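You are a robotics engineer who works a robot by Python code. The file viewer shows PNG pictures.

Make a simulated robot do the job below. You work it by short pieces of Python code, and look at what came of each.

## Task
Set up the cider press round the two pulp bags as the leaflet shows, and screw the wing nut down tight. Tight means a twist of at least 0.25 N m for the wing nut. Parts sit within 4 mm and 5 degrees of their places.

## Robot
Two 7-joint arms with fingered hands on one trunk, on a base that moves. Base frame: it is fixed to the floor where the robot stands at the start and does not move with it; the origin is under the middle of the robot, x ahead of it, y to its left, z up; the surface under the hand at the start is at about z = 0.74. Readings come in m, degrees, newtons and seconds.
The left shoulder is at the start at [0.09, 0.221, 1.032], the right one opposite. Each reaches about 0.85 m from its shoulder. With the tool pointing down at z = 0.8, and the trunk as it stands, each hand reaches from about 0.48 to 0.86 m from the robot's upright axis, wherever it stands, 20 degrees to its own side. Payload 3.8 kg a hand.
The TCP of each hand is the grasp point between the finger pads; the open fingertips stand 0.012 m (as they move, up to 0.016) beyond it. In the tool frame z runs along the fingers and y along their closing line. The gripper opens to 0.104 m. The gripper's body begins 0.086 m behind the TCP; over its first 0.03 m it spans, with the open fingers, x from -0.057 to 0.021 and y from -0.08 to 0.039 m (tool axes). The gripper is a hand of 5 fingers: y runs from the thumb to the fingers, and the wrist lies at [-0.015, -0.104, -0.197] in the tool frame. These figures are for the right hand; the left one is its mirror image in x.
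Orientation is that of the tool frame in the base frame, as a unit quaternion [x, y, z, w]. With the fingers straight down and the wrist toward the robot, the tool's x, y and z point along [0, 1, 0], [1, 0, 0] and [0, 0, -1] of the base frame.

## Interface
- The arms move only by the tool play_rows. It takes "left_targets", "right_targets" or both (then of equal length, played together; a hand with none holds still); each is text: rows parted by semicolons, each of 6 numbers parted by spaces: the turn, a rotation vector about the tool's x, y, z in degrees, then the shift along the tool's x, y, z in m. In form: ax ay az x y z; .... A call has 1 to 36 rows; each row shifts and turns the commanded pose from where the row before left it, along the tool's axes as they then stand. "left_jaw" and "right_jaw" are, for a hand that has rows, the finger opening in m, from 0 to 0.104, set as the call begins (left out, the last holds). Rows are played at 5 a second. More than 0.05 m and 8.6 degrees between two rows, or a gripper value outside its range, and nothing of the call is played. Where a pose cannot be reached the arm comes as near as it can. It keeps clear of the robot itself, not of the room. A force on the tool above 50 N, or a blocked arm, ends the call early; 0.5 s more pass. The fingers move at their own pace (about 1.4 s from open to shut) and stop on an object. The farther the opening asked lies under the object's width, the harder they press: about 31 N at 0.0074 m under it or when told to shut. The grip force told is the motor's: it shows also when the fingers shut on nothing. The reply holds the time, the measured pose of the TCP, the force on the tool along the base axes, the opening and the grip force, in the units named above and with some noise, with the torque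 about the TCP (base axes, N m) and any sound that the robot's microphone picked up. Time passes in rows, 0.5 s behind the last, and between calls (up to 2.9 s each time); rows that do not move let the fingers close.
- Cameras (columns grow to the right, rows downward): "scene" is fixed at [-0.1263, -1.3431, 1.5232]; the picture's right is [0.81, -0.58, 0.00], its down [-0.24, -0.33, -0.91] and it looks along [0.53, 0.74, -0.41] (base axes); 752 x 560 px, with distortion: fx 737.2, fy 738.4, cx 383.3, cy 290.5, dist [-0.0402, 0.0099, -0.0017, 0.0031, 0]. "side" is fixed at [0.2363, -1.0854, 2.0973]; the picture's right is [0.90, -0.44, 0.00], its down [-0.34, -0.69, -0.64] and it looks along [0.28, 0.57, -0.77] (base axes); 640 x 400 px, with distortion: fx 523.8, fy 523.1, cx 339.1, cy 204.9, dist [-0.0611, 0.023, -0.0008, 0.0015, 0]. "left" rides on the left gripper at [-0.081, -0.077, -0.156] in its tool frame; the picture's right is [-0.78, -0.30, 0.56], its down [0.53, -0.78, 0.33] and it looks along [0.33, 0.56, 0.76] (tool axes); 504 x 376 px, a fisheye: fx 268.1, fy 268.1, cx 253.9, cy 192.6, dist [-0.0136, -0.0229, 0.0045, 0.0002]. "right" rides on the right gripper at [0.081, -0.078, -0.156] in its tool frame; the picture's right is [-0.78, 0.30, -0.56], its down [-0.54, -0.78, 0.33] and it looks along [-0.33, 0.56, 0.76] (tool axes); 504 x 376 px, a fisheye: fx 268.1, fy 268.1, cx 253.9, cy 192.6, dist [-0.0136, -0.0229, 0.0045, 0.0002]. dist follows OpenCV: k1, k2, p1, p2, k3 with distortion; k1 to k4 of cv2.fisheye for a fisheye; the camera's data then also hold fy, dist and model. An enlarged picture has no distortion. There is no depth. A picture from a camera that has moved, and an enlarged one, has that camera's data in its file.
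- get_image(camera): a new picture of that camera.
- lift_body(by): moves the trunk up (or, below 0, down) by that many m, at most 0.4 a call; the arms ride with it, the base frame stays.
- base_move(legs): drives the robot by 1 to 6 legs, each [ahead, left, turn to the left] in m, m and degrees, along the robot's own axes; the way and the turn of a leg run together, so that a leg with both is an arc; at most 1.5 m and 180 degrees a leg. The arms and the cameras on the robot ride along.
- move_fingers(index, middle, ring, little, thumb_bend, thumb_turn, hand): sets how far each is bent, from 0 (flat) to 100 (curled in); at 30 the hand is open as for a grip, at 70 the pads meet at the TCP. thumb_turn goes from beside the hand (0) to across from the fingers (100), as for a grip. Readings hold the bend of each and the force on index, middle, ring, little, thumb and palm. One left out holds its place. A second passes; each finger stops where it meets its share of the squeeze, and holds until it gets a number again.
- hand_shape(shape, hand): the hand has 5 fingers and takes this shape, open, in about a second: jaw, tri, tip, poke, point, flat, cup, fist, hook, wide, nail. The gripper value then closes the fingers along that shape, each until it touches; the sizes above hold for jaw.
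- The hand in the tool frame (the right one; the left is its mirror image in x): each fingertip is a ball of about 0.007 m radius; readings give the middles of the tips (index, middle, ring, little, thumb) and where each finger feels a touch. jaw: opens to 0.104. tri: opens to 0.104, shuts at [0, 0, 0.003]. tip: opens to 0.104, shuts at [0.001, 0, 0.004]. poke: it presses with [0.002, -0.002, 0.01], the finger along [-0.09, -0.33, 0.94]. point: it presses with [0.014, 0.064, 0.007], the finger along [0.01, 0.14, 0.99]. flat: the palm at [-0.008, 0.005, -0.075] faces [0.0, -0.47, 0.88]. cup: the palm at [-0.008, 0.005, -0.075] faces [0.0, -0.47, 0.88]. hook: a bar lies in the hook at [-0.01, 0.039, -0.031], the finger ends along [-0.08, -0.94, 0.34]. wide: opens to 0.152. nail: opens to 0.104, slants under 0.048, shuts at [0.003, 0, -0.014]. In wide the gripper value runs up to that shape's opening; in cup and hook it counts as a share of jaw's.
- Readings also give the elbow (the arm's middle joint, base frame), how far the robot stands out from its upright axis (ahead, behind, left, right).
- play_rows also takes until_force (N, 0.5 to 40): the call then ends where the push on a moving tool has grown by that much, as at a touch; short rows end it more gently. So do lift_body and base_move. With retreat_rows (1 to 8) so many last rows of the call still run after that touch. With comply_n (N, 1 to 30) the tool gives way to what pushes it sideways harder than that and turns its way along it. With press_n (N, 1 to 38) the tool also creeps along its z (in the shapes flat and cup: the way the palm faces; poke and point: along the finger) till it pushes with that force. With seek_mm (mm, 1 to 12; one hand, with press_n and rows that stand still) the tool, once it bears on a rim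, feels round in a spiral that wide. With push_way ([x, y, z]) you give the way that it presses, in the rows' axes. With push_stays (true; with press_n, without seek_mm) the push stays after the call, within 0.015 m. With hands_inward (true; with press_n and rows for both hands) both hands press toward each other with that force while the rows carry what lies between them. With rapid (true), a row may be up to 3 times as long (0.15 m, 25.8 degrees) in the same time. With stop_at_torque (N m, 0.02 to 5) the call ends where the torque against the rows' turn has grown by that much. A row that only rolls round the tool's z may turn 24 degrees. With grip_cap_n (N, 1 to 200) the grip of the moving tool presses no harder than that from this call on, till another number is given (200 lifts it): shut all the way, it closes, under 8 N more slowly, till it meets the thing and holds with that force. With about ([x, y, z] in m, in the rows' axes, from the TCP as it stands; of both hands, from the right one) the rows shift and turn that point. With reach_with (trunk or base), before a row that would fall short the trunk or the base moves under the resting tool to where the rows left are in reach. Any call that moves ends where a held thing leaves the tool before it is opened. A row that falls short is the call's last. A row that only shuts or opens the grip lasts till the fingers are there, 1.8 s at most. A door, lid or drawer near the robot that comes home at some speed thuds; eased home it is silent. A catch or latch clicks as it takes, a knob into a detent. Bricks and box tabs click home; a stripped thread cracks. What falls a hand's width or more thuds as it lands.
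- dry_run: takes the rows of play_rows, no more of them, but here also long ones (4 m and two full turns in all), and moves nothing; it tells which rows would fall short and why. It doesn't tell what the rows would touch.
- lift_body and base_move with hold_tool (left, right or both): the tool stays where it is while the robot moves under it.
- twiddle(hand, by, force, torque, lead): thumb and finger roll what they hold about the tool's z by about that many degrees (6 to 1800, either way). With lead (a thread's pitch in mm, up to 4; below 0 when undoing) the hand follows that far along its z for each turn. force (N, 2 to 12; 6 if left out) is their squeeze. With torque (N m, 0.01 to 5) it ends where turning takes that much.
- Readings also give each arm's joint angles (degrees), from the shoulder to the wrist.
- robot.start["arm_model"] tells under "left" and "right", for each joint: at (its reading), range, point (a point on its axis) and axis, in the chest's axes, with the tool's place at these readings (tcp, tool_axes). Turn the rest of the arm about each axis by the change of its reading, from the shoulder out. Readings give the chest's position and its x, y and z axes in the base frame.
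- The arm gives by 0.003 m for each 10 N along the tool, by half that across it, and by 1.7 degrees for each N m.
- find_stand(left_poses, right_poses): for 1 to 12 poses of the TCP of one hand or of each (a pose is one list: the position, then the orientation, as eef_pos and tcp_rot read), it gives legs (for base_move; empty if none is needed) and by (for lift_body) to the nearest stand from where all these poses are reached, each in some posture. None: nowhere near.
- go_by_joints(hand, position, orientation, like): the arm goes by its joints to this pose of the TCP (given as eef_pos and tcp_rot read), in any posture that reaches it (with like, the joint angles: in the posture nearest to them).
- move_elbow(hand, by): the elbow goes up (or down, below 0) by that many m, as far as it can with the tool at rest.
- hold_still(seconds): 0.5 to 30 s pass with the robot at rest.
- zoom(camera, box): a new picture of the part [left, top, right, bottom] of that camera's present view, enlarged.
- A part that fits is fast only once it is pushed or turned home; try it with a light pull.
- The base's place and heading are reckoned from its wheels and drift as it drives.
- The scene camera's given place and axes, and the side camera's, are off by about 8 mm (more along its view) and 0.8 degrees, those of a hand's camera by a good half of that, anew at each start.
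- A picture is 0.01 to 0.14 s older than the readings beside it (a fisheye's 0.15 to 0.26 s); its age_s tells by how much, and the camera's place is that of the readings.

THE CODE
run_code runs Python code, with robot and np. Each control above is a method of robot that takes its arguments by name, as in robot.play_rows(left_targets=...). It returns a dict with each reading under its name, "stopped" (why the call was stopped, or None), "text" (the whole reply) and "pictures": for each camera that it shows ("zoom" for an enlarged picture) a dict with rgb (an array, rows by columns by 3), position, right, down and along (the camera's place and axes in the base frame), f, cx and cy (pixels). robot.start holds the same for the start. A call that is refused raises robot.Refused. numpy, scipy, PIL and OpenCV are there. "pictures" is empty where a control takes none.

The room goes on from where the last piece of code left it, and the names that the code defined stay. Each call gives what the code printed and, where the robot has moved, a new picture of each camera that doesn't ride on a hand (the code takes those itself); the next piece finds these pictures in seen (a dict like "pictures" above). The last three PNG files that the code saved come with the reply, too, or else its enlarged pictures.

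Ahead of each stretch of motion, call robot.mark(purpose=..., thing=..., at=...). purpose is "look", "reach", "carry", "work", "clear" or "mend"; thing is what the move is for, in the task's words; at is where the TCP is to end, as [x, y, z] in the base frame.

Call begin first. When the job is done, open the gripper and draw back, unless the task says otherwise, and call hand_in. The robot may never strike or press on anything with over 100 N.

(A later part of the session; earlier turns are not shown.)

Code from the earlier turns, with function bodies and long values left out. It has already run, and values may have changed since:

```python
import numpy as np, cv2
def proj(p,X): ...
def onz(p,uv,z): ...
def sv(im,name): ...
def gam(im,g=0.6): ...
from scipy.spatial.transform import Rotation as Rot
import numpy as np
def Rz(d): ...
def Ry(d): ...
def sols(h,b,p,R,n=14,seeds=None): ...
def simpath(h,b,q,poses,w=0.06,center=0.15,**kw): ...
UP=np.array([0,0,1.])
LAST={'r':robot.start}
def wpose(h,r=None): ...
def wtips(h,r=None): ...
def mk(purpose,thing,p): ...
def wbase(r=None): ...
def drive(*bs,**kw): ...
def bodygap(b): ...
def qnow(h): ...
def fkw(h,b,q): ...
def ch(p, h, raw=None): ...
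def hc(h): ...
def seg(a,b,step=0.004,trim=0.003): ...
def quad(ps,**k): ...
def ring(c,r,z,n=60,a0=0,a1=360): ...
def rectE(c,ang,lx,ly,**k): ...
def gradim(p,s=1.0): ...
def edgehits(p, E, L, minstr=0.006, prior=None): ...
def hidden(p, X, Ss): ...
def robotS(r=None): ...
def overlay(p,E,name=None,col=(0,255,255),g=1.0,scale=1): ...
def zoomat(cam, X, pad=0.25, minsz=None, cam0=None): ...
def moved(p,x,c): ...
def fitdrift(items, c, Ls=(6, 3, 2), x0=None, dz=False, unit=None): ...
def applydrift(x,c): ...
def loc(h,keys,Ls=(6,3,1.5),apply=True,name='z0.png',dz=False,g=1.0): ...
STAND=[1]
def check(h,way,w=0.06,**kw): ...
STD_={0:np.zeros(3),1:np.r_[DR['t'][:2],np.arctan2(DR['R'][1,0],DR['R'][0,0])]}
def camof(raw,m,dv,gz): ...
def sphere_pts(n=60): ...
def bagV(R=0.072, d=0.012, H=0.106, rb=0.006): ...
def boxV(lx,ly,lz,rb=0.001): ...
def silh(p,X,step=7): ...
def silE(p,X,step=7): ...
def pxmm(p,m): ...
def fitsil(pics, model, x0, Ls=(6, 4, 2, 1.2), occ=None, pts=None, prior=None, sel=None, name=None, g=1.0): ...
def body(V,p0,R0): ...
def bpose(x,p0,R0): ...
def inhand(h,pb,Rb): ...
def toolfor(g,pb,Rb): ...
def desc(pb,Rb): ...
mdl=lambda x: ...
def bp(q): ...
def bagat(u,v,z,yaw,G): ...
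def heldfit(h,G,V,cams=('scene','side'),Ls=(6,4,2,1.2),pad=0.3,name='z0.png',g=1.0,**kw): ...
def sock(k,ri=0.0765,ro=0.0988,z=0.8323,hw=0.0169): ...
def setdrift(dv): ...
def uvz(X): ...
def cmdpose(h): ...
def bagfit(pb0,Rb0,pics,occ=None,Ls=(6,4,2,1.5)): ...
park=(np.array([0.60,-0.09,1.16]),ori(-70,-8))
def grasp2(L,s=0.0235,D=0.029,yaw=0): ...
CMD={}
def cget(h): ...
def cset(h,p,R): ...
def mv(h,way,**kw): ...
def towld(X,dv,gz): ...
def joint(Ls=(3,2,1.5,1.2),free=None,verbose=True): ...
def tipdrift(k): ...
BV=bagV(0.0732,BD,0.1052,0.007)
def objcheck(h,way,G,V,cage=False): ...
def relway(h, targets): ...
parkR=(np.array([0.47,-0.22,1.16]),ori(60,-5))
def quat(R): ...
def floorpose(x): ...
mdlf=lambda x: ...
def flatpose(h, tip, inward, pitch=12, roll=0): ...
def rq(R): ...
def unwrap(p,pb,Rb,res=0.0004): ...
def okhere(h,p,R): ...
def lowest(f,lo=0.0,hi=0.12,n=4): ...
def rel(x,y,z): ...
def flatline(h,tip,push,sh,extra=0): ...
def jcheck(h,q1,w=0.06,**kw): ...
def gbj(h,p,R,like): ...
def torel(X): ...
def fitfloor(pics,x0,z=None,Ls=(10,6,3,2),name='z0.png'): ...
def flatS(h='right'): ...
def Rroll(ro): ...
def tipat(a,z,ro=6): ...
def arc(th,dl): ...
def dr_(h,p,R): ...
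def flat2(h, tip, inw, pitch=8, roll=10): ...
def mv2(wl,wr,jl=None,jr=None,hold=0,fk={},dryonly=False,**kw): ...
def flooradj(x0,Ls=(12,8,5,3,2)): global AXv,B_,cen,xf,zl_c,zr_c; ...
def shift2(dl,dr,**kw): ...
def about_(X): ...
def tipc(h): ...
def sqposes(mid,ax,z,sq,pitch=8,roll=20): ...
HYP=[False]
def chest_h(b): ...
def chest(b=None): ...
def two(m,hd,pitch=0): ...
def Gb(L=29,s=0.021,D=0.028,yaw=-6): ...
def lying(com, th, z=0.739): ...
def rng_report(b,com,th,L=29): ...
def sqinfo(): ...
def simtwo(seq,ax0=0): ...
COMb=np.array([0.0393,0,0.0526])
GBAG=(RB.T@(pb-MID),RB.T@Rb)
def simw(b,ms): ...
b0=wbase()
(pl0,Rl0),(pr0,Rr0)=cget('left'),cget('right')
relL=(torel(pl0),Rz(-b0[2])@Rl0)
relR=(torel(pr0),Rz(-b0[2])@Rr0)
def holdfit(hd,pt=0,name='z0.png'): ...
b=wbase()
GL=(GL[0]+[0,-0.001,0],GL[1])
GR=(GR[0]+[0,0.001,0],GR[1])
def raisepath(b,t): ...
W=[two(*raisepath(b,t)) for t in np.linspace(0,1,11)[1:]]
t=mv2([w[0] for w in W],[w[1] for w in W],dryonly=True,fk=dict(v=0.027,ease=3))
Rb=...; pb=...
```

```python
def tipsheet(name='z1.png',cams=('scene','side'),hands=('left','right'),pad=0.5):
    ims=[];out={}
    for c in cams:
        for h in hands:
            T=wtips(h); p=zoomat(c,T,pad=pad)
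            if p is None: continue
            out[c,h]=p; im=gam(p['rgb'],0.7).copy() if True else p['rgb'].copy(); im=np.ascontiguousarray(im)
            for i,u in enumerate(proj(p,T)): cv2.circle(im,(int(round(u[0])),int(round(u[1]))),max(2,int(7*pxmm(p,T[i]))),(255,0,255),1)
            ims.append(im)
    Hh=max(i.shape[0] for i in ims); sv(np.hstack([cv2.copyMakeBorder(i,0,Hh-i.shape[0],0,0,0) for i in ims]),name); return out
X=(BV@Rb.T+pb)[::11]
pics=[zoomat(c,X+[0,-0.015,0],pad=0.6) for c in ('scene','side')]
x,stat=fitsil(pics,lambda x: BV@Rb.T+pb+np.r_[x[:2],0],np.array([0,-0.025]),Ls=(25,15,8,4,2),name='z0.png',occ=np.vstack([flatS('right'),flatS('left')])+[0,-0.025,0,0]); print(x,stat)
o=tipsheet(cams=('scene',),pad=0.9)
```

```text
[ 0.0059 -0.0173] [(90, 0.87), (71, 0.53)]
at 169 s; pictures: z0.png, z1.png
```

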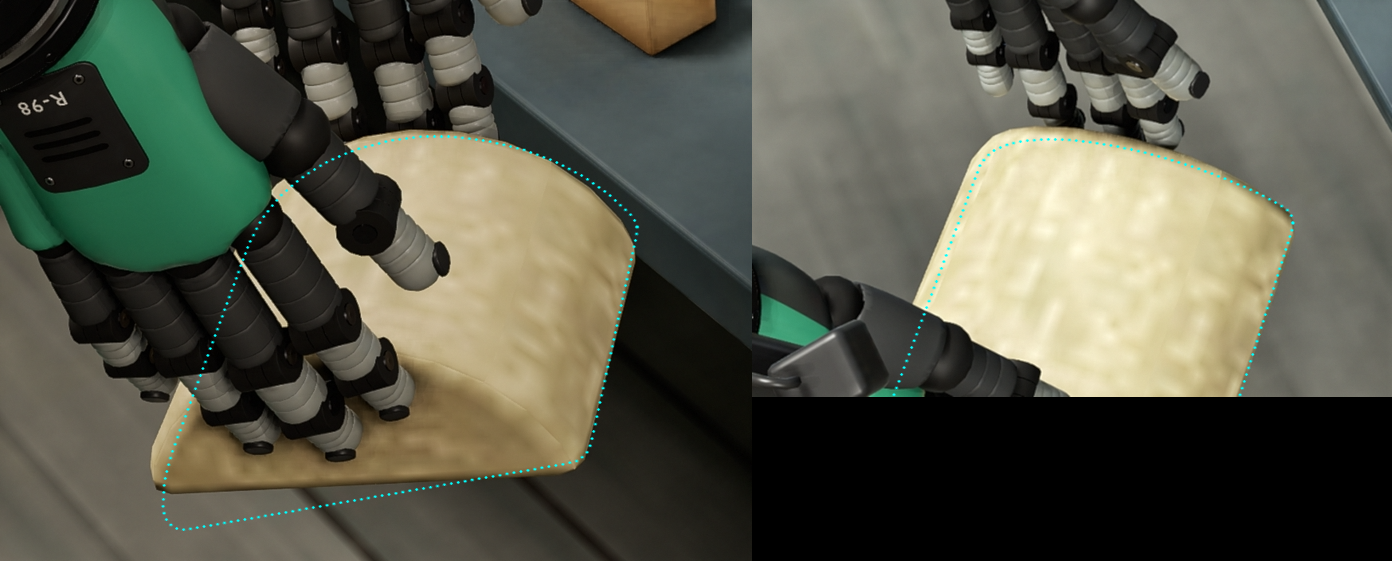

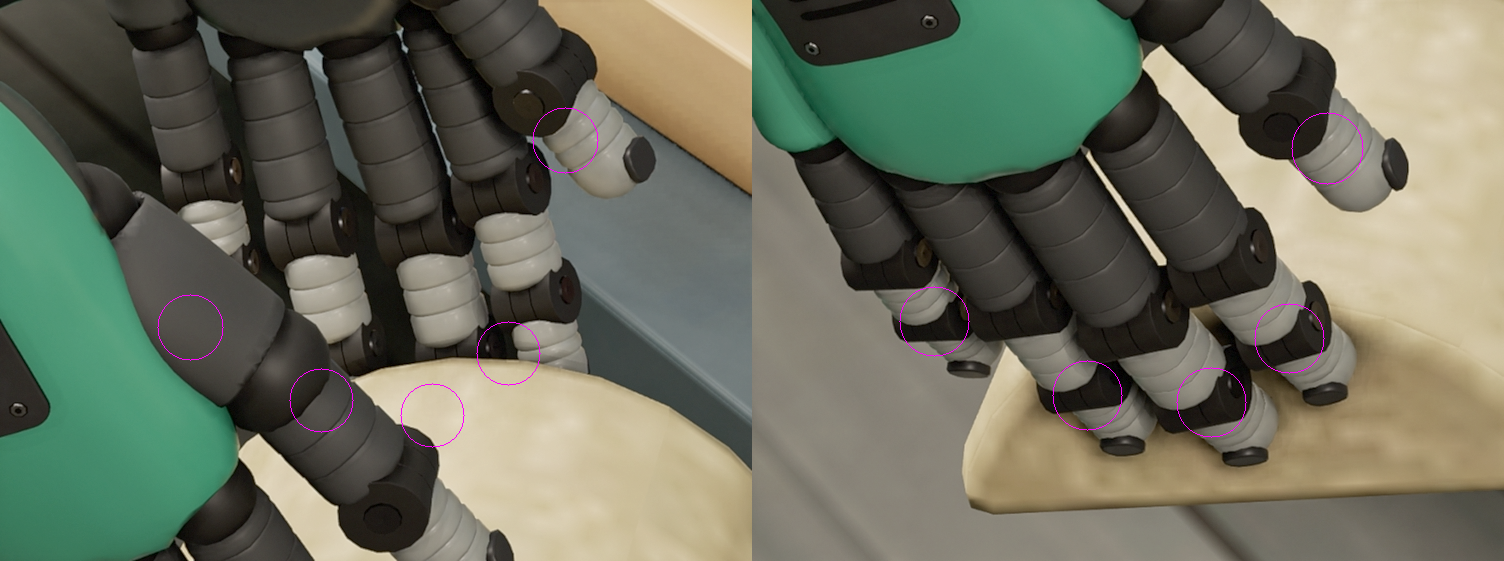

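```python
STAND[0]=5; STD_[5]=STD_[4]+np.array([0.005,-0.014,0]); setdrift(STD_[5]); b=wbase(); print(b)
mk('mend','pulp bag that fell to the floor',wpose('right')[0]+[0.16,-0.03,0])
drive((b[0]+0.16,b[1]-0.03,b[2])); CMD['left']=CMD['right']=None; sqinfo()
pb,Rb,m=holdfit(wbase()[2]-8,5,name='z2.png')
X=(BV@Rb.T+pb)[::11]
pics=[zoomat(c,X,pad=0.6) for c in ('scene','side')]
x,stat=fitsil(pics,body(BV,pb,Rb),np.zeros(6),Ls=(12,8,4,2),name='z0.png',occ=np.vstack([flatS('right'),flatS('left')])); print(x,stat)
pbw,Rbw=bpose(x,pb,Rb); print('com',pbw+Rbw@COMb,Rbw)
o=tipsheet(cams=('scene',),pad=0.9)
```

```text
[ -0.4163  -0.1813 -32.2442]
[[0.1513, 0.06, 0.0]] None [ -0.2553  -0.2145 -31.8442]
175.6 None L [15.2, 18.2, -3.1] [5.3, 14.5, 4.2] R [-14.8, -18.2, -3.4] [4.3, 13.6, 6.0]
mid [ 0.3384 -0.5828  0.8264] [0.6986 0.0004 0.8264] gap 0.11676101259041281 base [ -0.2553  -0.2145 -31.8442] [0.0, 0.456] elbows [0.4328 0.3066 0.8636] [ 0.4318 -0.3094  0.8588]
[115.6, 20.9, -43.3, 75.6, 83.1, -99.9, 128.8] [114.8, 21.4, -45.0, 84.2, 75.6, -98.5, 148.5]
[ 4.3 -0.1  2. ] [ 6.5 -4.5  1. ] [(64, 0.51), (70, 0.33)] com [ 0.3376 -0.5826  0.8123] lowest 0.7733901840333359
tips in bag [[ 0.0425 -0.0245 -0.0069]
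 [ 0.0287 -0.0016 -0.0068]
 [ 0.0363  0.0203 -0.0067]] [[ 0.0463 -0.0269  0.1093]
 [ 0.033  -0.0059  0.1097]
 [ 0.0404  0.0168  0.1105]]
[-0.0046 -0.0004 -0.0009  0.0426  0.1058 -0.0037] [(123, 0.16), (90, 0.21)]
com [ 0.3367 -0.5845  0.8139] [[-0.0856 -0.7633 -0.6403]
 [ 0.0544  0.6381 -0.768 ]
 [ 0.9948 -0.1006 -0.0131]]
at 176 s; pictures: scene, side, z2.png, z0.png, z1.png
```

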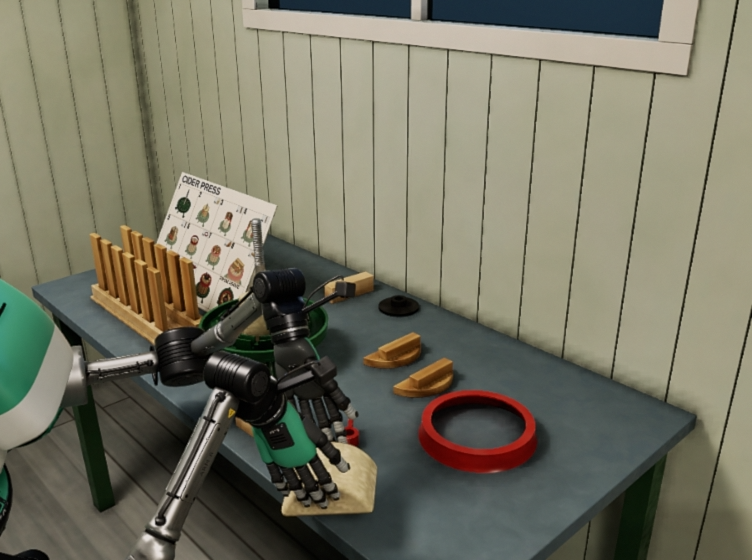

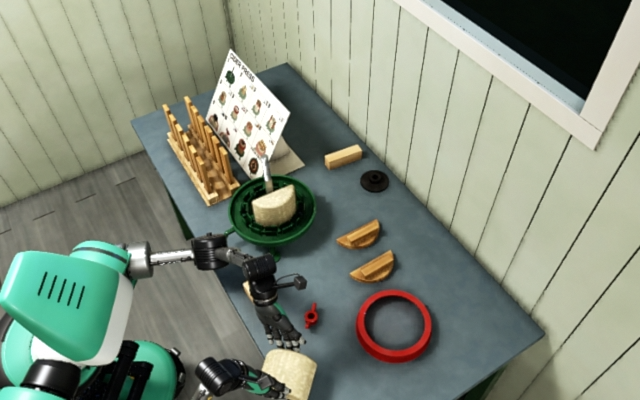

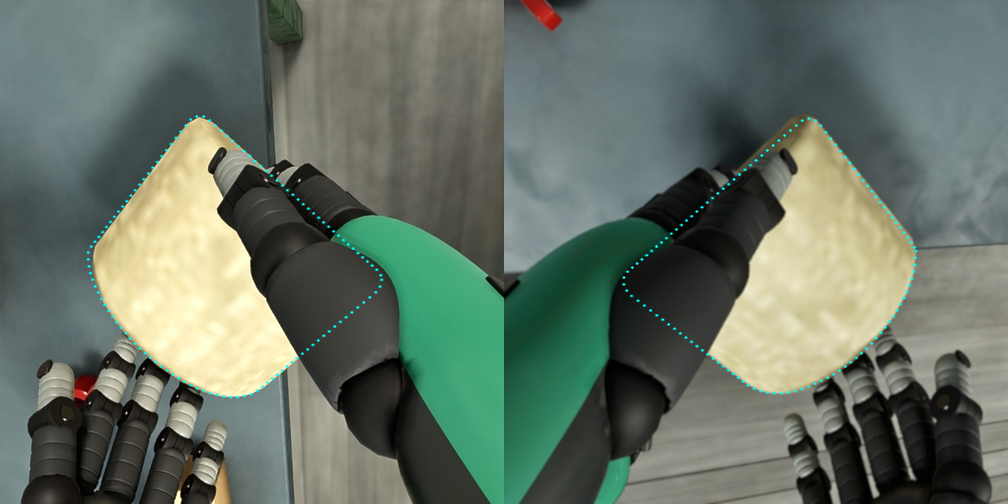

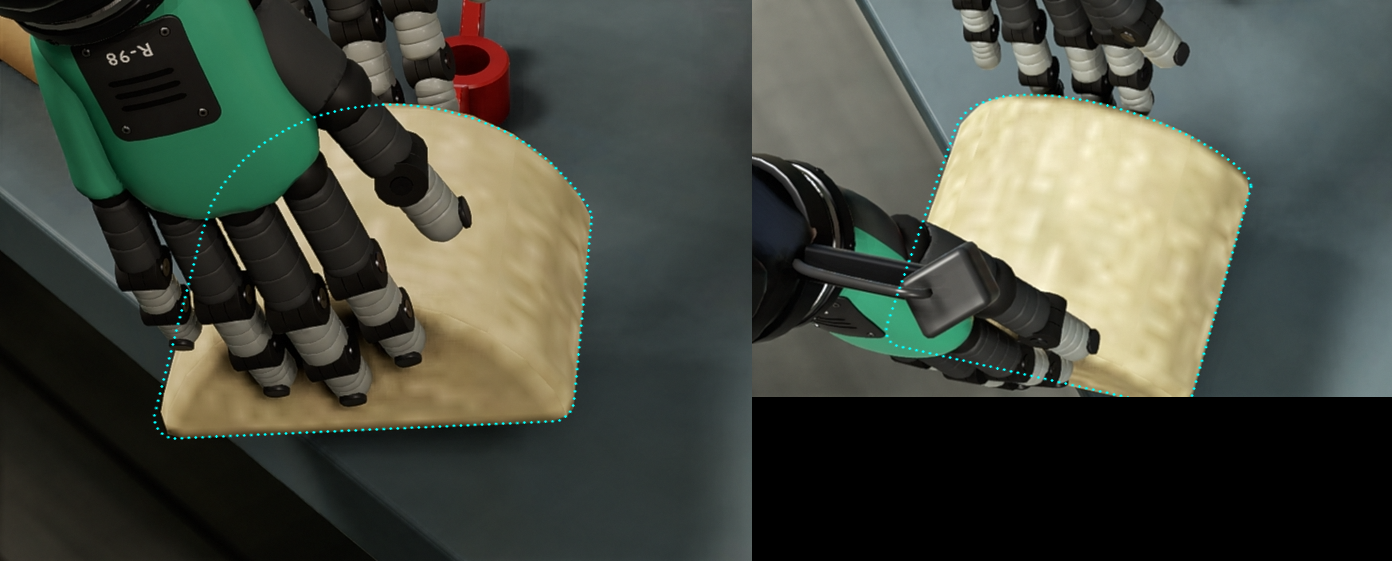

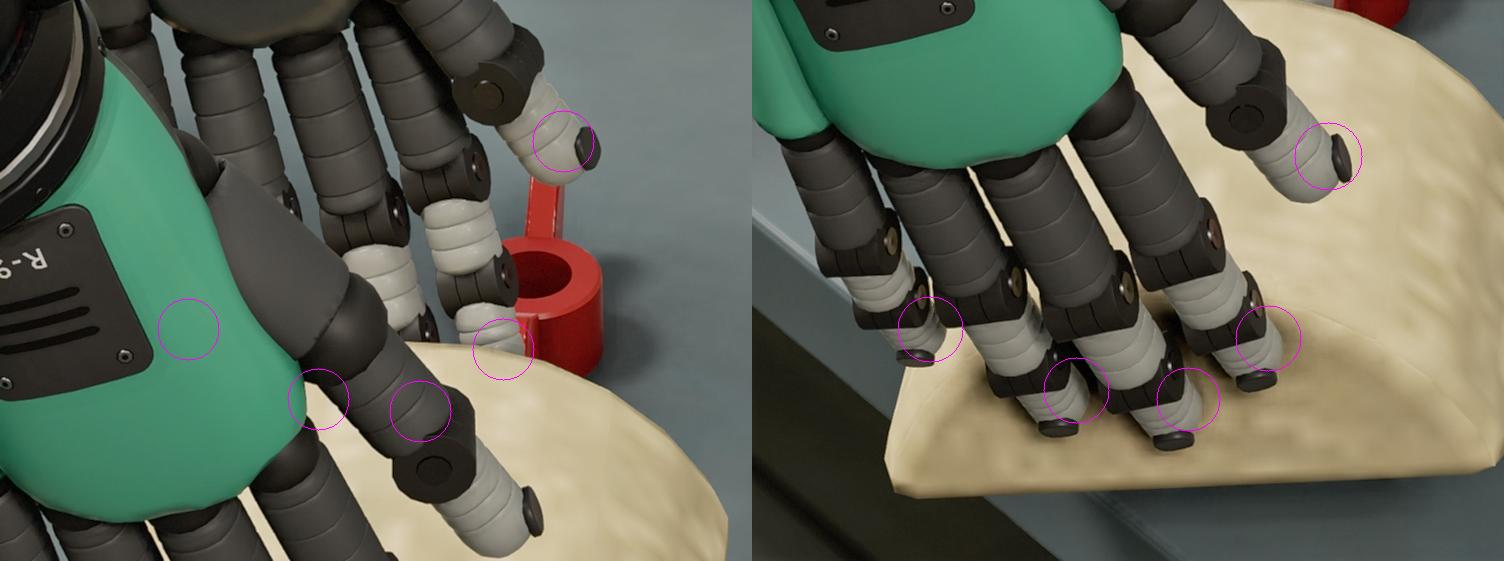

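```python
EN=np.array([np.cos(np.radians(7.13)),np.sin(np.radians(7.13)),0]); E0=np.array([0.2215,0.1586,0.739])
com=pbw+Rbw@COMb; print('inside',(com-E0)@EN)
def rigid(Rr,c,d): return [(c+d+Rr@(cget(h)[0]-c),Rr@cget(h)[1]) for h in ('left','right')]
rv=np.cross(Rbw[:,0],UP); Rr=Rot.from_rotvec(rv*0.9).as_matrix()
d=-0.004*EN+UP*(0.739+0.0243-com[2]-0.001)
a1=rigid(Rr,com,d+0.012*UP); a2=rigid(Rr,com,d)
wl=[a1[0],a2[0]+(0.005,)]; wr=[a1[1],a2[1]+(0.005,)]
t=mv2(wl,wr,dryonly=True,fk=dict(v=0.012))
if 'every row' in t:
    mk('mend','pulp bag that fell to the floor',a2[1][0]); r=mv2(wl,wr,hold=2,fk=dict(v=0.012)); sqinfo()
    pb,Rb=com+d+Rr@(pbw-com),Rr@Rbw; X=(BV@Rb.T+pb)[::11]
    pics=[zoomat(c,X,pad=0.6) for c in ('scene','side')]
    x,stat=fitsil(pics,body(BV,pb,Rb),np.zeros(6),Ls=(6,4,2),name='z0.png',occ=np.vstack([flatS('right'),flatS('left')])); print(x,stat)
    pbw,Rbw=bpose(x,pb,Rb); com=pbw+Rbw@COMb; print('com',com,(com-E0)@EN,Rbw)
    ed=np.array([E0+s*np.cross(EN,UP) for s in np.arange(0.6,0.9,0.01)])
    ims=[]
    for p in pics+[zoomat('right',X,pad=1.0),zoomat('left',X,pad=1.0)]:
        im=np.ascontiguousarray(p['rgb'].copy())
        for u in proj(p,ed): cv2.circle(im,(int(u[0]),int(u[1])),1,(255,255,0),-1)
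        ims.append(cv2.resize(im,(im.shape[1]*400//im.shape[0],400)))
    sv(np.hstack(ims),'z1.png')
```

```text
inside 0.0221171147186578
8 ['every row is in reach', 'left fingertips at the last pose, as now bent (base frame): [[0.384, -0.546, 0.787], [0.368, -0.534, 0.771], [0.35, -0.518, 0.776], [0.331, -0.499, 0.795], [0.401, -0.554, 0.837]]']
left t=178.1 stop: None p [ 0.3288 -0.5785  0.8569] yaw 25.2 z [-0.512 -0.76  -0.4  ] F [2.4, 4.0, -0.7] M [0.26, -0.22, 0.05] w 0.0957 g 0.1 [0.0, 4.4, 0.1, 0.0, 0.0, 0.0] q [111.0, 20.6, -44.5, 74.4, 82.9, -99.4, 128.0] 
   >> left_mean force: [3.05, 3.85, -1.4]
   >> left_touch: [-, [0.0101, 0.1014, -0.012], -, -, -]
   >> right_mean force: [-3.33, -4.15, -2.29]
   >> right_touch: [-, [-0.0106, 0.1033, -0.0149], -, -, -]
   >> left joints allow a turn about the tool's z of: [200.0, -50.0]
   >> right joints allow a turn about the tool's z of: [40.0, -120.0]
   >> stops so far: 2
right t=178.1 stop: None p [ 0.333  -0.5777  0.8547] yaw -106.1 z [ 0.644  0.634 -0.428] F [-2.8, -3.4, -2.1] M [-0.23, 0.18, -0.03] w 0.0961 g 0.1 [0.2, 4.4, 0.2, 0.0, 0.1, 0.0] q [110.2, 21.7, -46.0, 82.8, 76.0, -98.3, 147.5] 
   >> left_mean force: [3.05, 3.85, -1.4]
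   >> left_touch: [-, [0.0101, 0.1014, -0.012], -, -, -]
   >> right_mean force: [-3.33, -4.15, -2.29]
   >> right_touch: [-, [-0.0106, 0.1033, -0.0149], -, -, -]
   >> left joints allow a turn about the tool's z of: [200.0, -50.0]
   >> right joints allow a turn about the tool's z of: [40.0, -120.0]
   >> stops so far: 2
178.1 None L [2.4, 4.0, -0.7] [0.0, 4.4, 0.1] R [-2.8, -3.4, -2.1] [0.2, 4.4, 0.2]
mid [ 0.3353 -0.5837  0.7747] [ 0.6965 -0.002   0.7747] gap 0.12190176481816217 base [ -0.2554  -0.2145 -31.8442] [0.0, 0.456] elbows [0.4338 0.3041 0.8419] [ 0.4307 -0.3123  0.836 ]
[111.0, 20.6, -44.5, 74.4, 82.9, -99.4, 128.0] [110.2, 21.7, -46.0, 82.8, 76.0, -98.3, 147.5]
[-0.0007  0.0003  0.0002  0.0062 -0.0018  0.0044] [(131, 0.21), (88, 0.19)]
com [ 0.3322 -0.585   0.7622] 0.017502490852642265 [[-0.0105 -0.7704 -0.6375]
 [-0.0007  0.6375 -0.7704]
 [ 0.9999 -0.0076 -0.0072]]
at 178 s; pictures: scene, side, z0.png, z1.png
```

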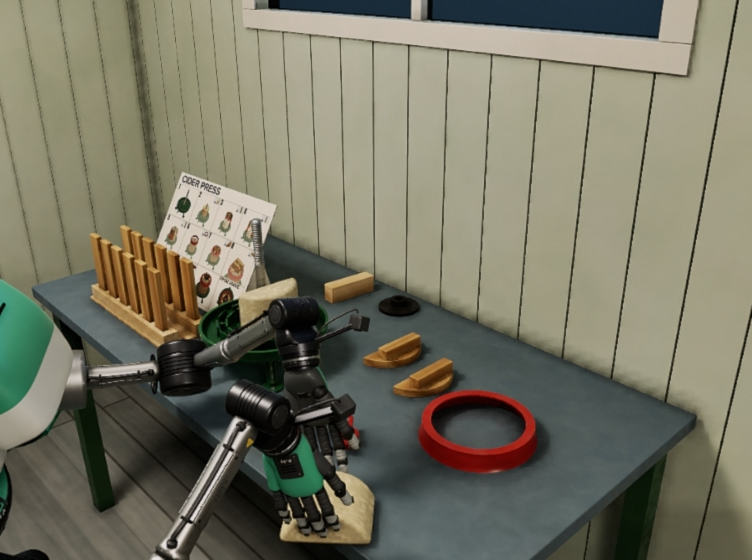

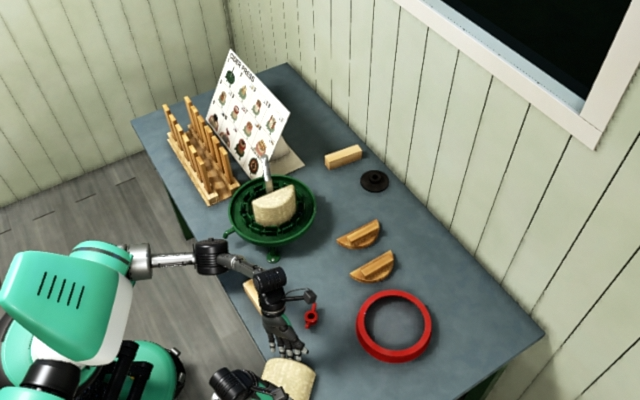

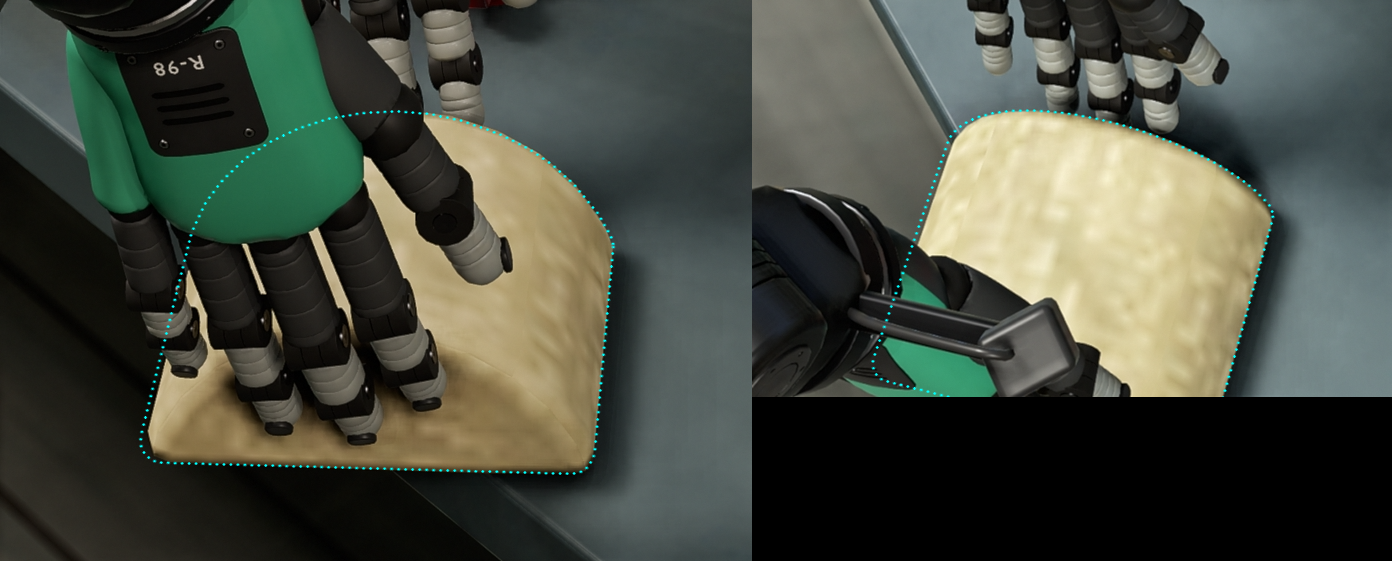

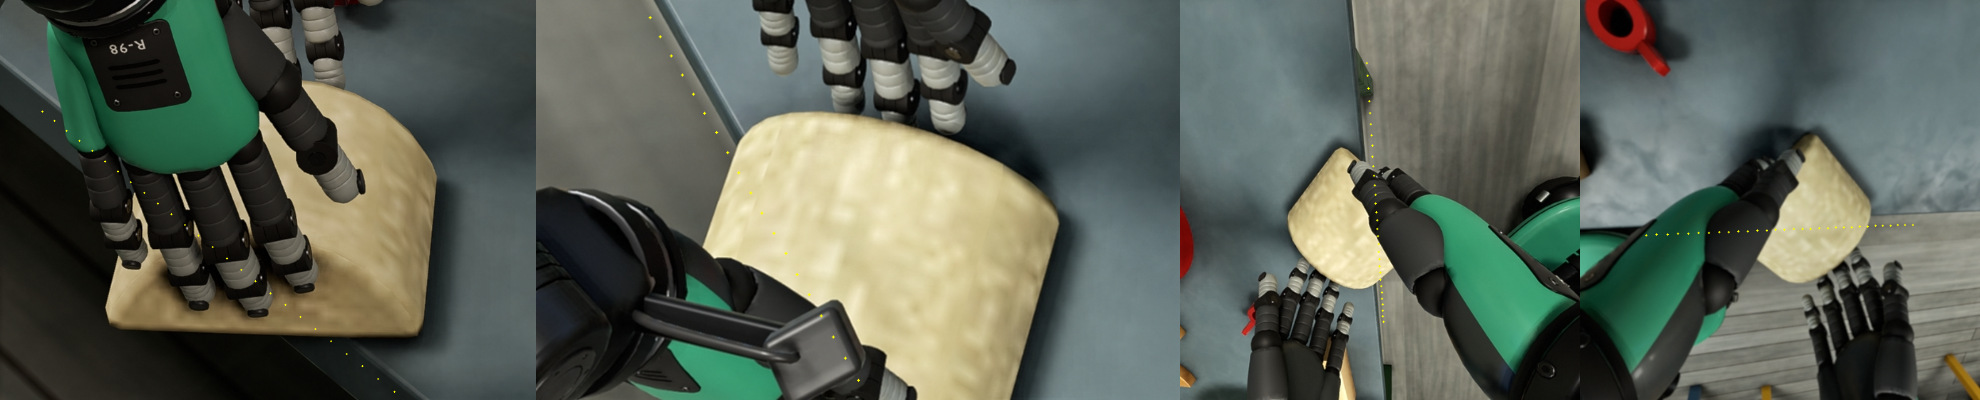

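```python
for uv in [(497,477),(602,558),(0,158),(50,203)]: X_=onz(pics[0],uv,0.739); print(X_,(X_-E0)@EN)
for uv in [(873-752,0),(957-752,131),(858-752,0),(951-752,145)]: X_=onz(pics[1],uv,0.739); print(X_,(X_-E0)@EN)
print(cget('left'),cmdpose('left')[:2],wpose('left'))
print(cget('right'),cmdpose('right')[:2],wpose('right'))
```

```text
[ 0.3304 -0.6505  0.739 ] 0.0076105832476463745
[ 0.3366 -0.6961  0.739 ] 0.008110613596430895
[ 0.2793 -0.4254  0.739 ] -0.015093421845720998
[ 0.2819 -0.4565  0.739 ] -0.016385166273652926
[ 0.3017 -0.4307  0.739 ] 0.006429837097099123
[ 0.3133 -0.5006  0.739 ] 0.009243185581949798
[ 0.2959 -0.428   0.739 ] 0.0010615010625232876
[ 0.3089 -0.5052  0.739 ] 0.004325003067764727
(array([ 0.3271, -0.5795,  0.8583]), array([[-0.7554,  0.4059, -0.5144],
       [ 0.6189,  0.184 , -0.7636],
       [-0.2153, -0.8952, -0.3902]])) (array([ 0.3269, -0.5795,  0.8586]), array([[-0.7555,  0.4058, -0.5143],
       [ 0.6188,  0.1841, -0.7637],
       [-0.2152, -0.8952, -0.3902]])) (array([ 0.3288, -0.5785,  0.8569]), array([[-0.7547,  0.41  , -0.5122],
       [ 0.6207,  0.193 , -0.76  ],
       [-0.2128, -0.8914, -0.4001]]))
(array([ 0.3327, -0.576 ,  0.8563]), array([[ 0.7509, -0.1216,  0.6491],
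       [-0.624 , -0.4525,  0.6371],
       [ 0.2162, -0.8834, -0.4157]])) (array([ 0.3328, -0.5757,  0.8563]), array([[ 0.7508, -0.1216,  0.6492],
       [-0.6241, -0.4526,  0.6369],
       [ 0.2164, -0.8834, -0.4158]])) (array([ 0.333 , -0.5777,  0.8547]), array([[ 0.753 , -0.1327,  0.6445],
       [-0.6232, -0.4581,  0.6339],
       [ 0.2112, -0.8789, -0.4277]]))
at 178 s; pictures: scene, side
```

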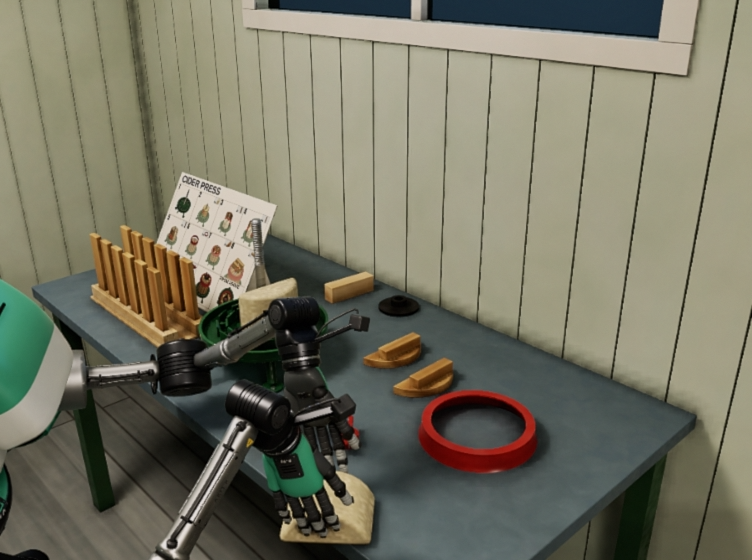

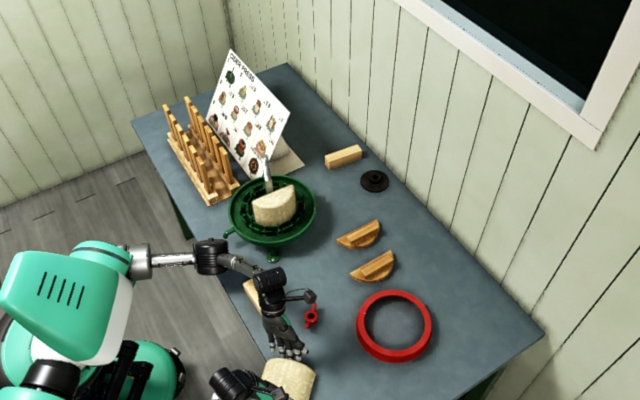

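```python
ax=-Rbw[:,2].copy(); ax[2]=0; ax/=np.linalg.norm(ax)
(pl0,Rl0),(pr0,Rr0)=cget('left'),cget('right')
dn=-0.001*UP
wl=[(pl0+0.010*ax+dn,Rl0,0.004),(pl0+0.030*ax+dn,Rl0,0.007)]; wr=[(pr0+0.013*ax+dn,Rr0,0.004),(pr0-0.008*ax+dn,Rr0,0.007)]
mk('mend','pulp bag that fell to the floor',wr[-1][0])
r=mv2(wl,wr,hold=1,fk=dict(v=0.006,sig=0.3)); sqinfo()
pb,Rb=pbw+0.010*ax,Rbw; X=(BV@Rb.T+pb)[::11]
pics=[zoomat(c,X,pad=0.6) for c in ('scene','side')]
x,stat=fitsil(pics,body(BV,pb,Rb),np.zeros(6),Ls=(6,4,2),name='z0.png',occ=np.vstack([flatS('right'),flatS('left')])); print(x,stat)
pbw,Rbw=bpose(x,pb,Rb); com=pbw+Rbw@COMb; E0=E0+0.008*EN; print('com',com,(com-E0)@EN,Rbw)
o=tipsheet(cams=('scene','side'),pad=0.9)
```

```text
left t=181.2 stop: None p [ 0.3457 -0.5563  0.8585] yaw 24.0 z [-0.517 -0.762 -0.389] F [-0.3, 0.5, -0.3] M [0.01, 0.0, -0.01] w 0.0957 g 0.1 [0.0, 0.0, 0.0, 0.0, 0.0, 0.0] q [110.0, 23.5, -42.7, 74.6, 84.1, -100.3, 125.4] 
   >> left joints allow a turn about the tool's z of: [200.0, -50.0]
   >> right joints allow a turn about the tool's z of: [40.0, -120.0]
   >> stops so far: 2
right t=181.2 stop: None p [ 0.3279 -0.5804  0.8564] yaw -105.5 z [ 0.649  0.636 -0.418] F [0.1, -0.4, 0.8] M [-0.02, 0.0, -0.01] w 0.0002 g 0.0 [0.0, 0.1, 0.0, 0.0, 0.0, 0.0] q [109.3, 22.7, -45.0, 84.3, 76.3, -98.3, 147.5] 
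   >> left joints allow a turn about the tool's z of: [200.0, -50.0]
   >> right joints allow a turn about the tool's z of: [40.0, -120.0]
   >> stops so far: 2
181.2 None L [-0.3, 0.5, -0.3] [0.0, 0.0, 0.0] R [0.1, -0.4, 0.8] [0.0, 0.1, 0.0]
mid [ 0.342  -0.5732  0.7753] [0.6967 0.0104 0.7753] gap 0.15270440279398648 base [ -0.2554  -0.2145 -31.8442] [0.0, 0.456] elbows [0.4317 0.317  0.8362] [ 0.4292 -0.3172  0.8307]
[110.0, 23.5, -42.7, 74.6, 84.1, -100.3, 125.4] [109.3, 22.7, -45.0, 84.3, 76.3, -98.3, 147.5]
[-0.0004 -0.0001  0.0001 -0.0067  0.0006 -0.0034] [(109, 0.2), (96, 0.21)]
com [ 0.338  -0.577   0.7626] 0.016313966743999583 [[-0.0098 -0.7683 -0.6401]
 [ 0.0061  0.64   -0.7683]
 [ 0.9999 -0.0115 -0.0016]]
at 181 s; pictures: scene, side, z0.png
```

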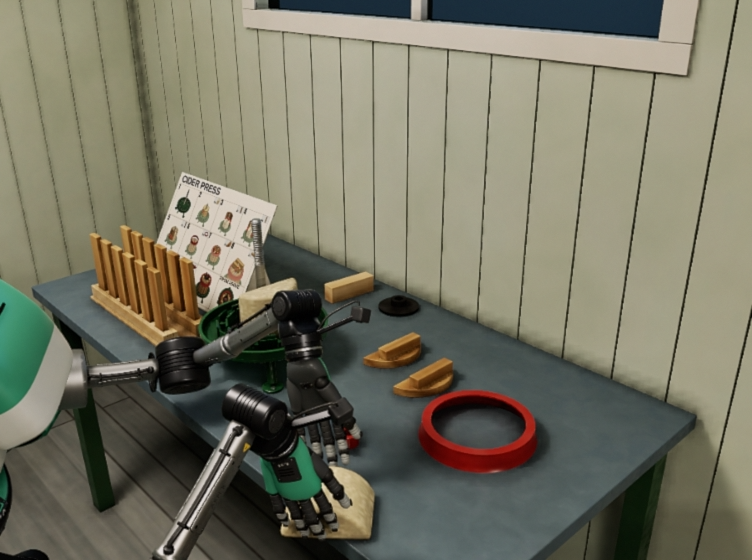

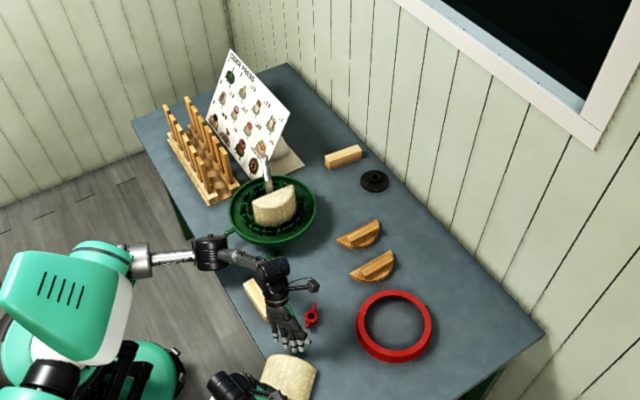

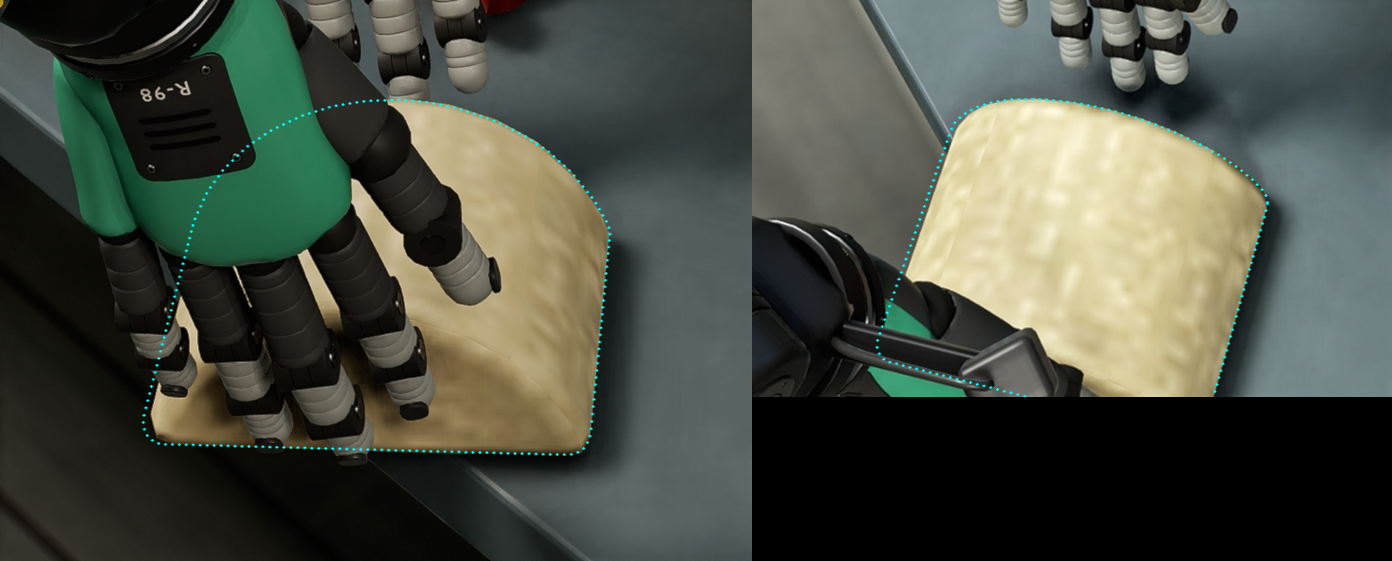

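```python
B2p,B2R=floorpose([com[0],com[1],np.arctan2(Rbw[1,2],Rbw[0,2]),0.739]); B2p=B2p+ (com-(B2p+B2R@COMb))*[1,1,0]
ax=-B2R[:,2]; lat=np.cross(UP,ax); print(ax,B2p)
def tilt(a):
    # bag tilted by a degrees on the rounded lower edge of its bottom end
    c=B2p+B2R@[0.015+0.006,0,0.006]; Rr=Rot.from_rotvec(np.radians(a)*lat).as_matrix()
    return c+0.006*np.radians(a)*ax+Rr@(B2p-c),Rr@B2R
def tool_on(pbR,g): return pbR[0]+pbR[1]@g[0],pbR[1]@g[1]
g=Gb(29,s=0.021,D=0.028,yaw=-6)
print(tilt(90))
pg=tool_on(tilt(0),g); pre=(pg[0]-0.07*ax,pg[1])
seq=[pre,(pg[0]-0.035*ax,pg[1])]+[tool_on(tilt(a),g) for a in np.linspace(0,90,13)]
seq+= [(seq[-1][0]+UP*z,seq[-1][1]) for z in (0.1,0.2,0.3)]
HYP[0]=True; out=[]
for L_ in (0.2,0.305):
  for bx,by,bh in [(-0.05,-0.5,15),(0.0,-0.5,15),(-0.1,-0.5,25),(-0.05,-0.55,30),(-0.1,-0.62,30),(0.0,-0.42,0),(-0.05,-0.62,47),(0.02,-0.55,30),(-0.08,-0.4,-5)]:
    b=np.array([bx,by,bh,L_]); best=None
    for q in sols('right',b,*pre,n=12):
        lg=simpath('right',b,q,seq); e=max(l_[0] for l_ in lg); m_=min(l_[1] for l_ in lg); jump=max(np.degrees(np.abs(lg[i+1][4]-lg[i][4])).max() for i in range(len(lg)-1))
        sc=m_-1000*e-0.3*jump
        if best is None or sc>best[0]: best=(sc,e,m_,jump,np.round(np.degrees(lg[0][4])).astype(int),np.round(np.degrees(lg[14][4])).astype(int),min(l_[3] for l_ in lg))
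    print(b,None if best is None else 'sc %.0f e %.3f m %.0f j %.0f %s %s clr %.2f'%best)
HYP[0]=False
```

```text
[ 0.6401  0.7683 -0.    ] [ 0.3717 -0.5366  0.724 ]
(array([ 0.3604, -0.5501,  0.739 ]), array([[ 0.6401, -0.7683, -0.    ],
       [ 0.7683,  0.6401, -0.    ],
       [ 0.    ,  0.    ,  1.    ]]))
[-0.05 -0.5  15.    0.2 ] sc -33 e 0.022 m 0 j 37 [  10   56  -89  100 -117 -112  138] [ 37  42 -59 139   1 -96  27] clr 0.12
[ 0.  -0.5 15.   0.2] sc -104 e 0.094 m 0 j 35 [-48  -5   4  99  -6  84  13] [-29 -23 -34 144 -44 -65 -40] clr 0.10
[-0.1 -0.5 25.   0.2] sc -72 e 0.065 m 0 j 24 [-39 -11  16  99  -6  77  19] [ -4  -4 -13 140 -23 -82 -27] clr 0.15
[-0.05 -0.55 30.    0.2 ] sc -85 e 0.077 m 0 j 28 [-46 -18  11 100  -7  83  12] [-17 -22 -22 143 -42 -73 -31] clr 0.12
[-0.1  -0.62 30.    0.2 ] sc -60 e 0.054 m 0 j 21 [-37 -16   4  99  -6  74   3] [  2 -23 -19 126 -43 -77 -26] clr 0.15
[ 0.   -0.42  0.    0.2 ] sc -53 e 0.039 m 0 j 47 [-33 -19  29  99 -35  89  48] [ 14  31 -46 144  -7 -88   1] clr 0.11
[-0.05 -0.62 47.    0.2 ] sc -80 e 0.068 m 0 j 39 [ -28   34  -47   98 -129 -113  131] [   5   29  -28  144  -22 -106   20] clr 0.08
[ 0.02 -0.55 30.    0.2 ] sc -109 e 0.101 m 0 j 24 [ -49   14  -21   96 -159  -97  159] [-24 -10 -37 144 -56 -77 -13] clr 0.09
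[-0.08 -0.4  -5.    0.2 ] sc -6 e 0.000 m 1 j 24 [  -4   54  -50   94 -134  -83  169] [ 48  41 -62 130  15 -78  14] clr 0.15
[-0.05  -0.5   15.     0.305] sc -7 e 0.000 m 0 j 25 [   4   34  -83   61 -111 -113  157] [ 24  39 -64 119  -8 -77  32] clr 0.15
[ 0.    -0.5   15.     0.305] sc -16 e 0.009 m 0 j 21 [-29 -10  17  62 -18  98  17] [-21   2 -28 125 -32 -61 -12] clr 0.16
[-0.1   -0.5   25.     0.305] sc -5 e 0.000 m 0 j 16 [  -5   35  -66   60 -113 -111  161] [ 19  48 -53 119  -4 -74  35] clr 0.15
[-0.05  -0.55  30.     0.305] sc -8 e 0.001 m 0 j 22 [-26 -17  25  62 -16  97  14] [-21 -14 -13 122 -36 -58 -17] clr 0.16
[-0.1   -0.62  30.     0.305] sc -7 e 0.002 m 0 j 18 [-18 -18  22  59 -17  91   7] [ -4 -18 -12 106 -40 -60 -15] clr 0.15
[ 0.    -0.42   0.     0.305] sc -8 e 0.003 m 0 j 18 [   0   38  -74   59 -126 -107  170] [ 24  44 -69 125  -7 -69  26] clr 0.15
[-0.05  -0.62  47.     0.305] sc -10 e 0.000 m 0 j 35 [ -22   15  -41   60 -127 -114  151] [ -8  23 -27 123 -28 -84  26] clr 0.15
[ 0.02  -0.55  30.     0.305] sc -30 e 0.022 m 0 j 27 [ -27   15  -39   59 -142 -111  159] [-15  19 -37 128 -37 -78  18] clr 0.15
[-0.08  -0.4   -5.     0.305] sc 11 e 0.000 m 16 j 17 [ -7   3  12  49 -24  91  30] [ 33  36 -65 110   5 -60  14] clr 0.16
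at 181 s; pictures: none, as the robot has not moved
```

```python
HYP[0]=True
for L_ in (0.25,0.305):
  for bx,by,bh in [(-0.12,-0.4,-5),(-0.12,-0.42,5),(-0.15,-0.45,10),(-0.16,-0.5,15),(-0.17,-0.42,0),(-0.12,-0.35,-10),(-0.15,-0.33,-15),(-0.2,-0.5,20)]:
    b=np.array([bx,by,bh,L_]); best=None
    for q in sols('right',b,*pre,n=14):
        lg=simpath('right',b,q,seq); e=max(l_[0] for l_ in lg); m_=min(l_[1] for l_ in lg); jump=max(np.degrees(np.abs(lg[i+1][4]-lg[i][4])).max() for i in range(len(lg)-1))
        sc=m_-1000*e-0.3*jump
        if best is None or sc>best[0]: best=(sc,e,m_,jump,np.round(np.degrees(lg[0][4])).astype(int),np.round(np.degrees(lg[14][4])).astype(int),np.round(np.degrees(lg[-1][4])).astype(int),min(l_[3] for l_ in lg))
    print(b,None if best is None else 'sc %.0f e %.3f m %.0f j %.0f %s %s %s clr %.2f'%best)
HYP[0]=False
print(park,parkR)
```

```text
[-0.12 -0.4  -5.    0.25] sc 9 e 0.000 m 16 j 23 [-10  -5  19  73 -33  80  41] [ 50  38 -70 114  15 -66  16] [ 81  31 -50 118  50 -98   8] clr 0.16
[-0.12 -0.42  5.    0.25] sc -2 e 0.000 m 4 j 20 [   3   48  -63   77 -123  -94  168] [ 44  47 -65 120  11 -69  22] [  77   39  -45  125   49 -104   12] clr 0.15
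[-0.15 -0.45 10.    0.25] sc -0 e 0.000 m 6 j 19 [  -1   44  -54   77 -125  -91  166] [ 41  44 -59 116  11 -71  21] [  74   37  -42  121   44 -107   10] clr 0.15
[-0.16 -0.5  15.    0.25] sc 1 e 0.000 m 6 j 16 [   8   45  -69   79 -114  -98  157] [ 44  41 -61 114   9 -75  25] [  75   34  -44  118   40 -109   13] clr 0.15
[-0.17 -0.42  0.    0.25] sc 12 e 0.000 m 17 j 16 [ -7  -1  15  70 -26  76  35] [ 49  36 -64 106  16 -65  13] [ 79  30 -48 111  45 -98   4] clr 0.16
[ -0.12  -0.35 -10.     0.25] sc 17 e 0.000 m 22 j 14 [-6 17 -5 66 -7 77 31] [ 49  40 -67 112  19 -60   8] [ 80  34 -49 117  53 -93   2] clr 0.16
[ -0.15  -0.33 -15.     0.25] sc 29 e 0.000 m 33 j 13 [  7  21 -18  56   1  77  29] [ 64  35 -81 102  27 -52  10] [ 92  33 -64 106  61 -80  -1] clr 0.16
[-0.2  -0.5  20.    0.25] sc 6 e 0.000 m 11 j 16 [   7   47  -66   76 -110  -98  159] [ 45  47 -59 110  13 -71  27] [  77   42  -44  115   43 -104   12] clr 0.15
[-0.12  -0.4   -5.     0.305] sc 12 e 0.000 m 19 j 20 [  0   9  -3  42 -11  89  25] [ 33  31 -60 102   8 -58   7] [ 61  27 -45 118  36 -96   0] clr 0.16
[-0.12  -0.42   5.     0.305] sc 3 e 0.000 m 8 j 16 [ -9   7   6  50 -10  88  23] [ 17  31 -42 109   1 -62   3] [  49   25  -31  125   26 -107   -5] clr 0.16
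[-0.15  -0.45  10.     0.305] sc 3 e 0.000 m 8 j 17 [ -8   3  12  50 -13  87  22] [ 17  28 -39 105  -1 -63   3] [  49   23  -29  121   21 -107   -6] clr 0.16
[-0.16  -0.5   15.     0.305] sc -1 e 0.000 m 4 j 17 [  22   32  -99   53  -92 -111  166] [ 50  41 -79 102   9 -65  37] [ 76  43 -60 118  43 -95  22] clr 0.15
[-0.17  -0.42   0.     0.305] sc 9 e 0.000 m 17 j 28 [  7  -1  23  37 -34  91  30] [ 50  34 -76  94  14 -54  21] [ 76  36 -60 110  45 -85   9] clr 0.16
[ -0.12   -0.35  -10.      0.305] sc 7 e 0.000 m 16 j 30 [ 13  18 -32  29  14  95  23] [ 27  28 -49 100  12 -55  -9] [ 55  23 -37 116  35 -96 -11] clr 0.16
[ -0.15   -0.33  -15.      0.305] None
[-0.2   -0.5   20.     0.305] sc -5 e 0.000 m 1 j 19 [  12   33  -74   49 -106 -103  170] [ 44  43 -68  99   9 -62  32] [ 70  46 -52 114  40 -94  16] clr 0.15
(array([ 0.6 , -0.09,  1.16]), array([[ 0.9305,  0.342 , -0.1308],
       [ 0.3387, -0.9397, -0.0476],
       [-0.1392,  0.    , -0.9903]])) (array([ 0.47, -0.22,  1.16]), array([[-0.8627,  0.5   ,  0.0755],
       [ 0.4981,  0.866 , -0.0436],
       [-0.0872,  0.    , -0.9962]]))
at 181 s; pictures: none, as the robot has not moved
```

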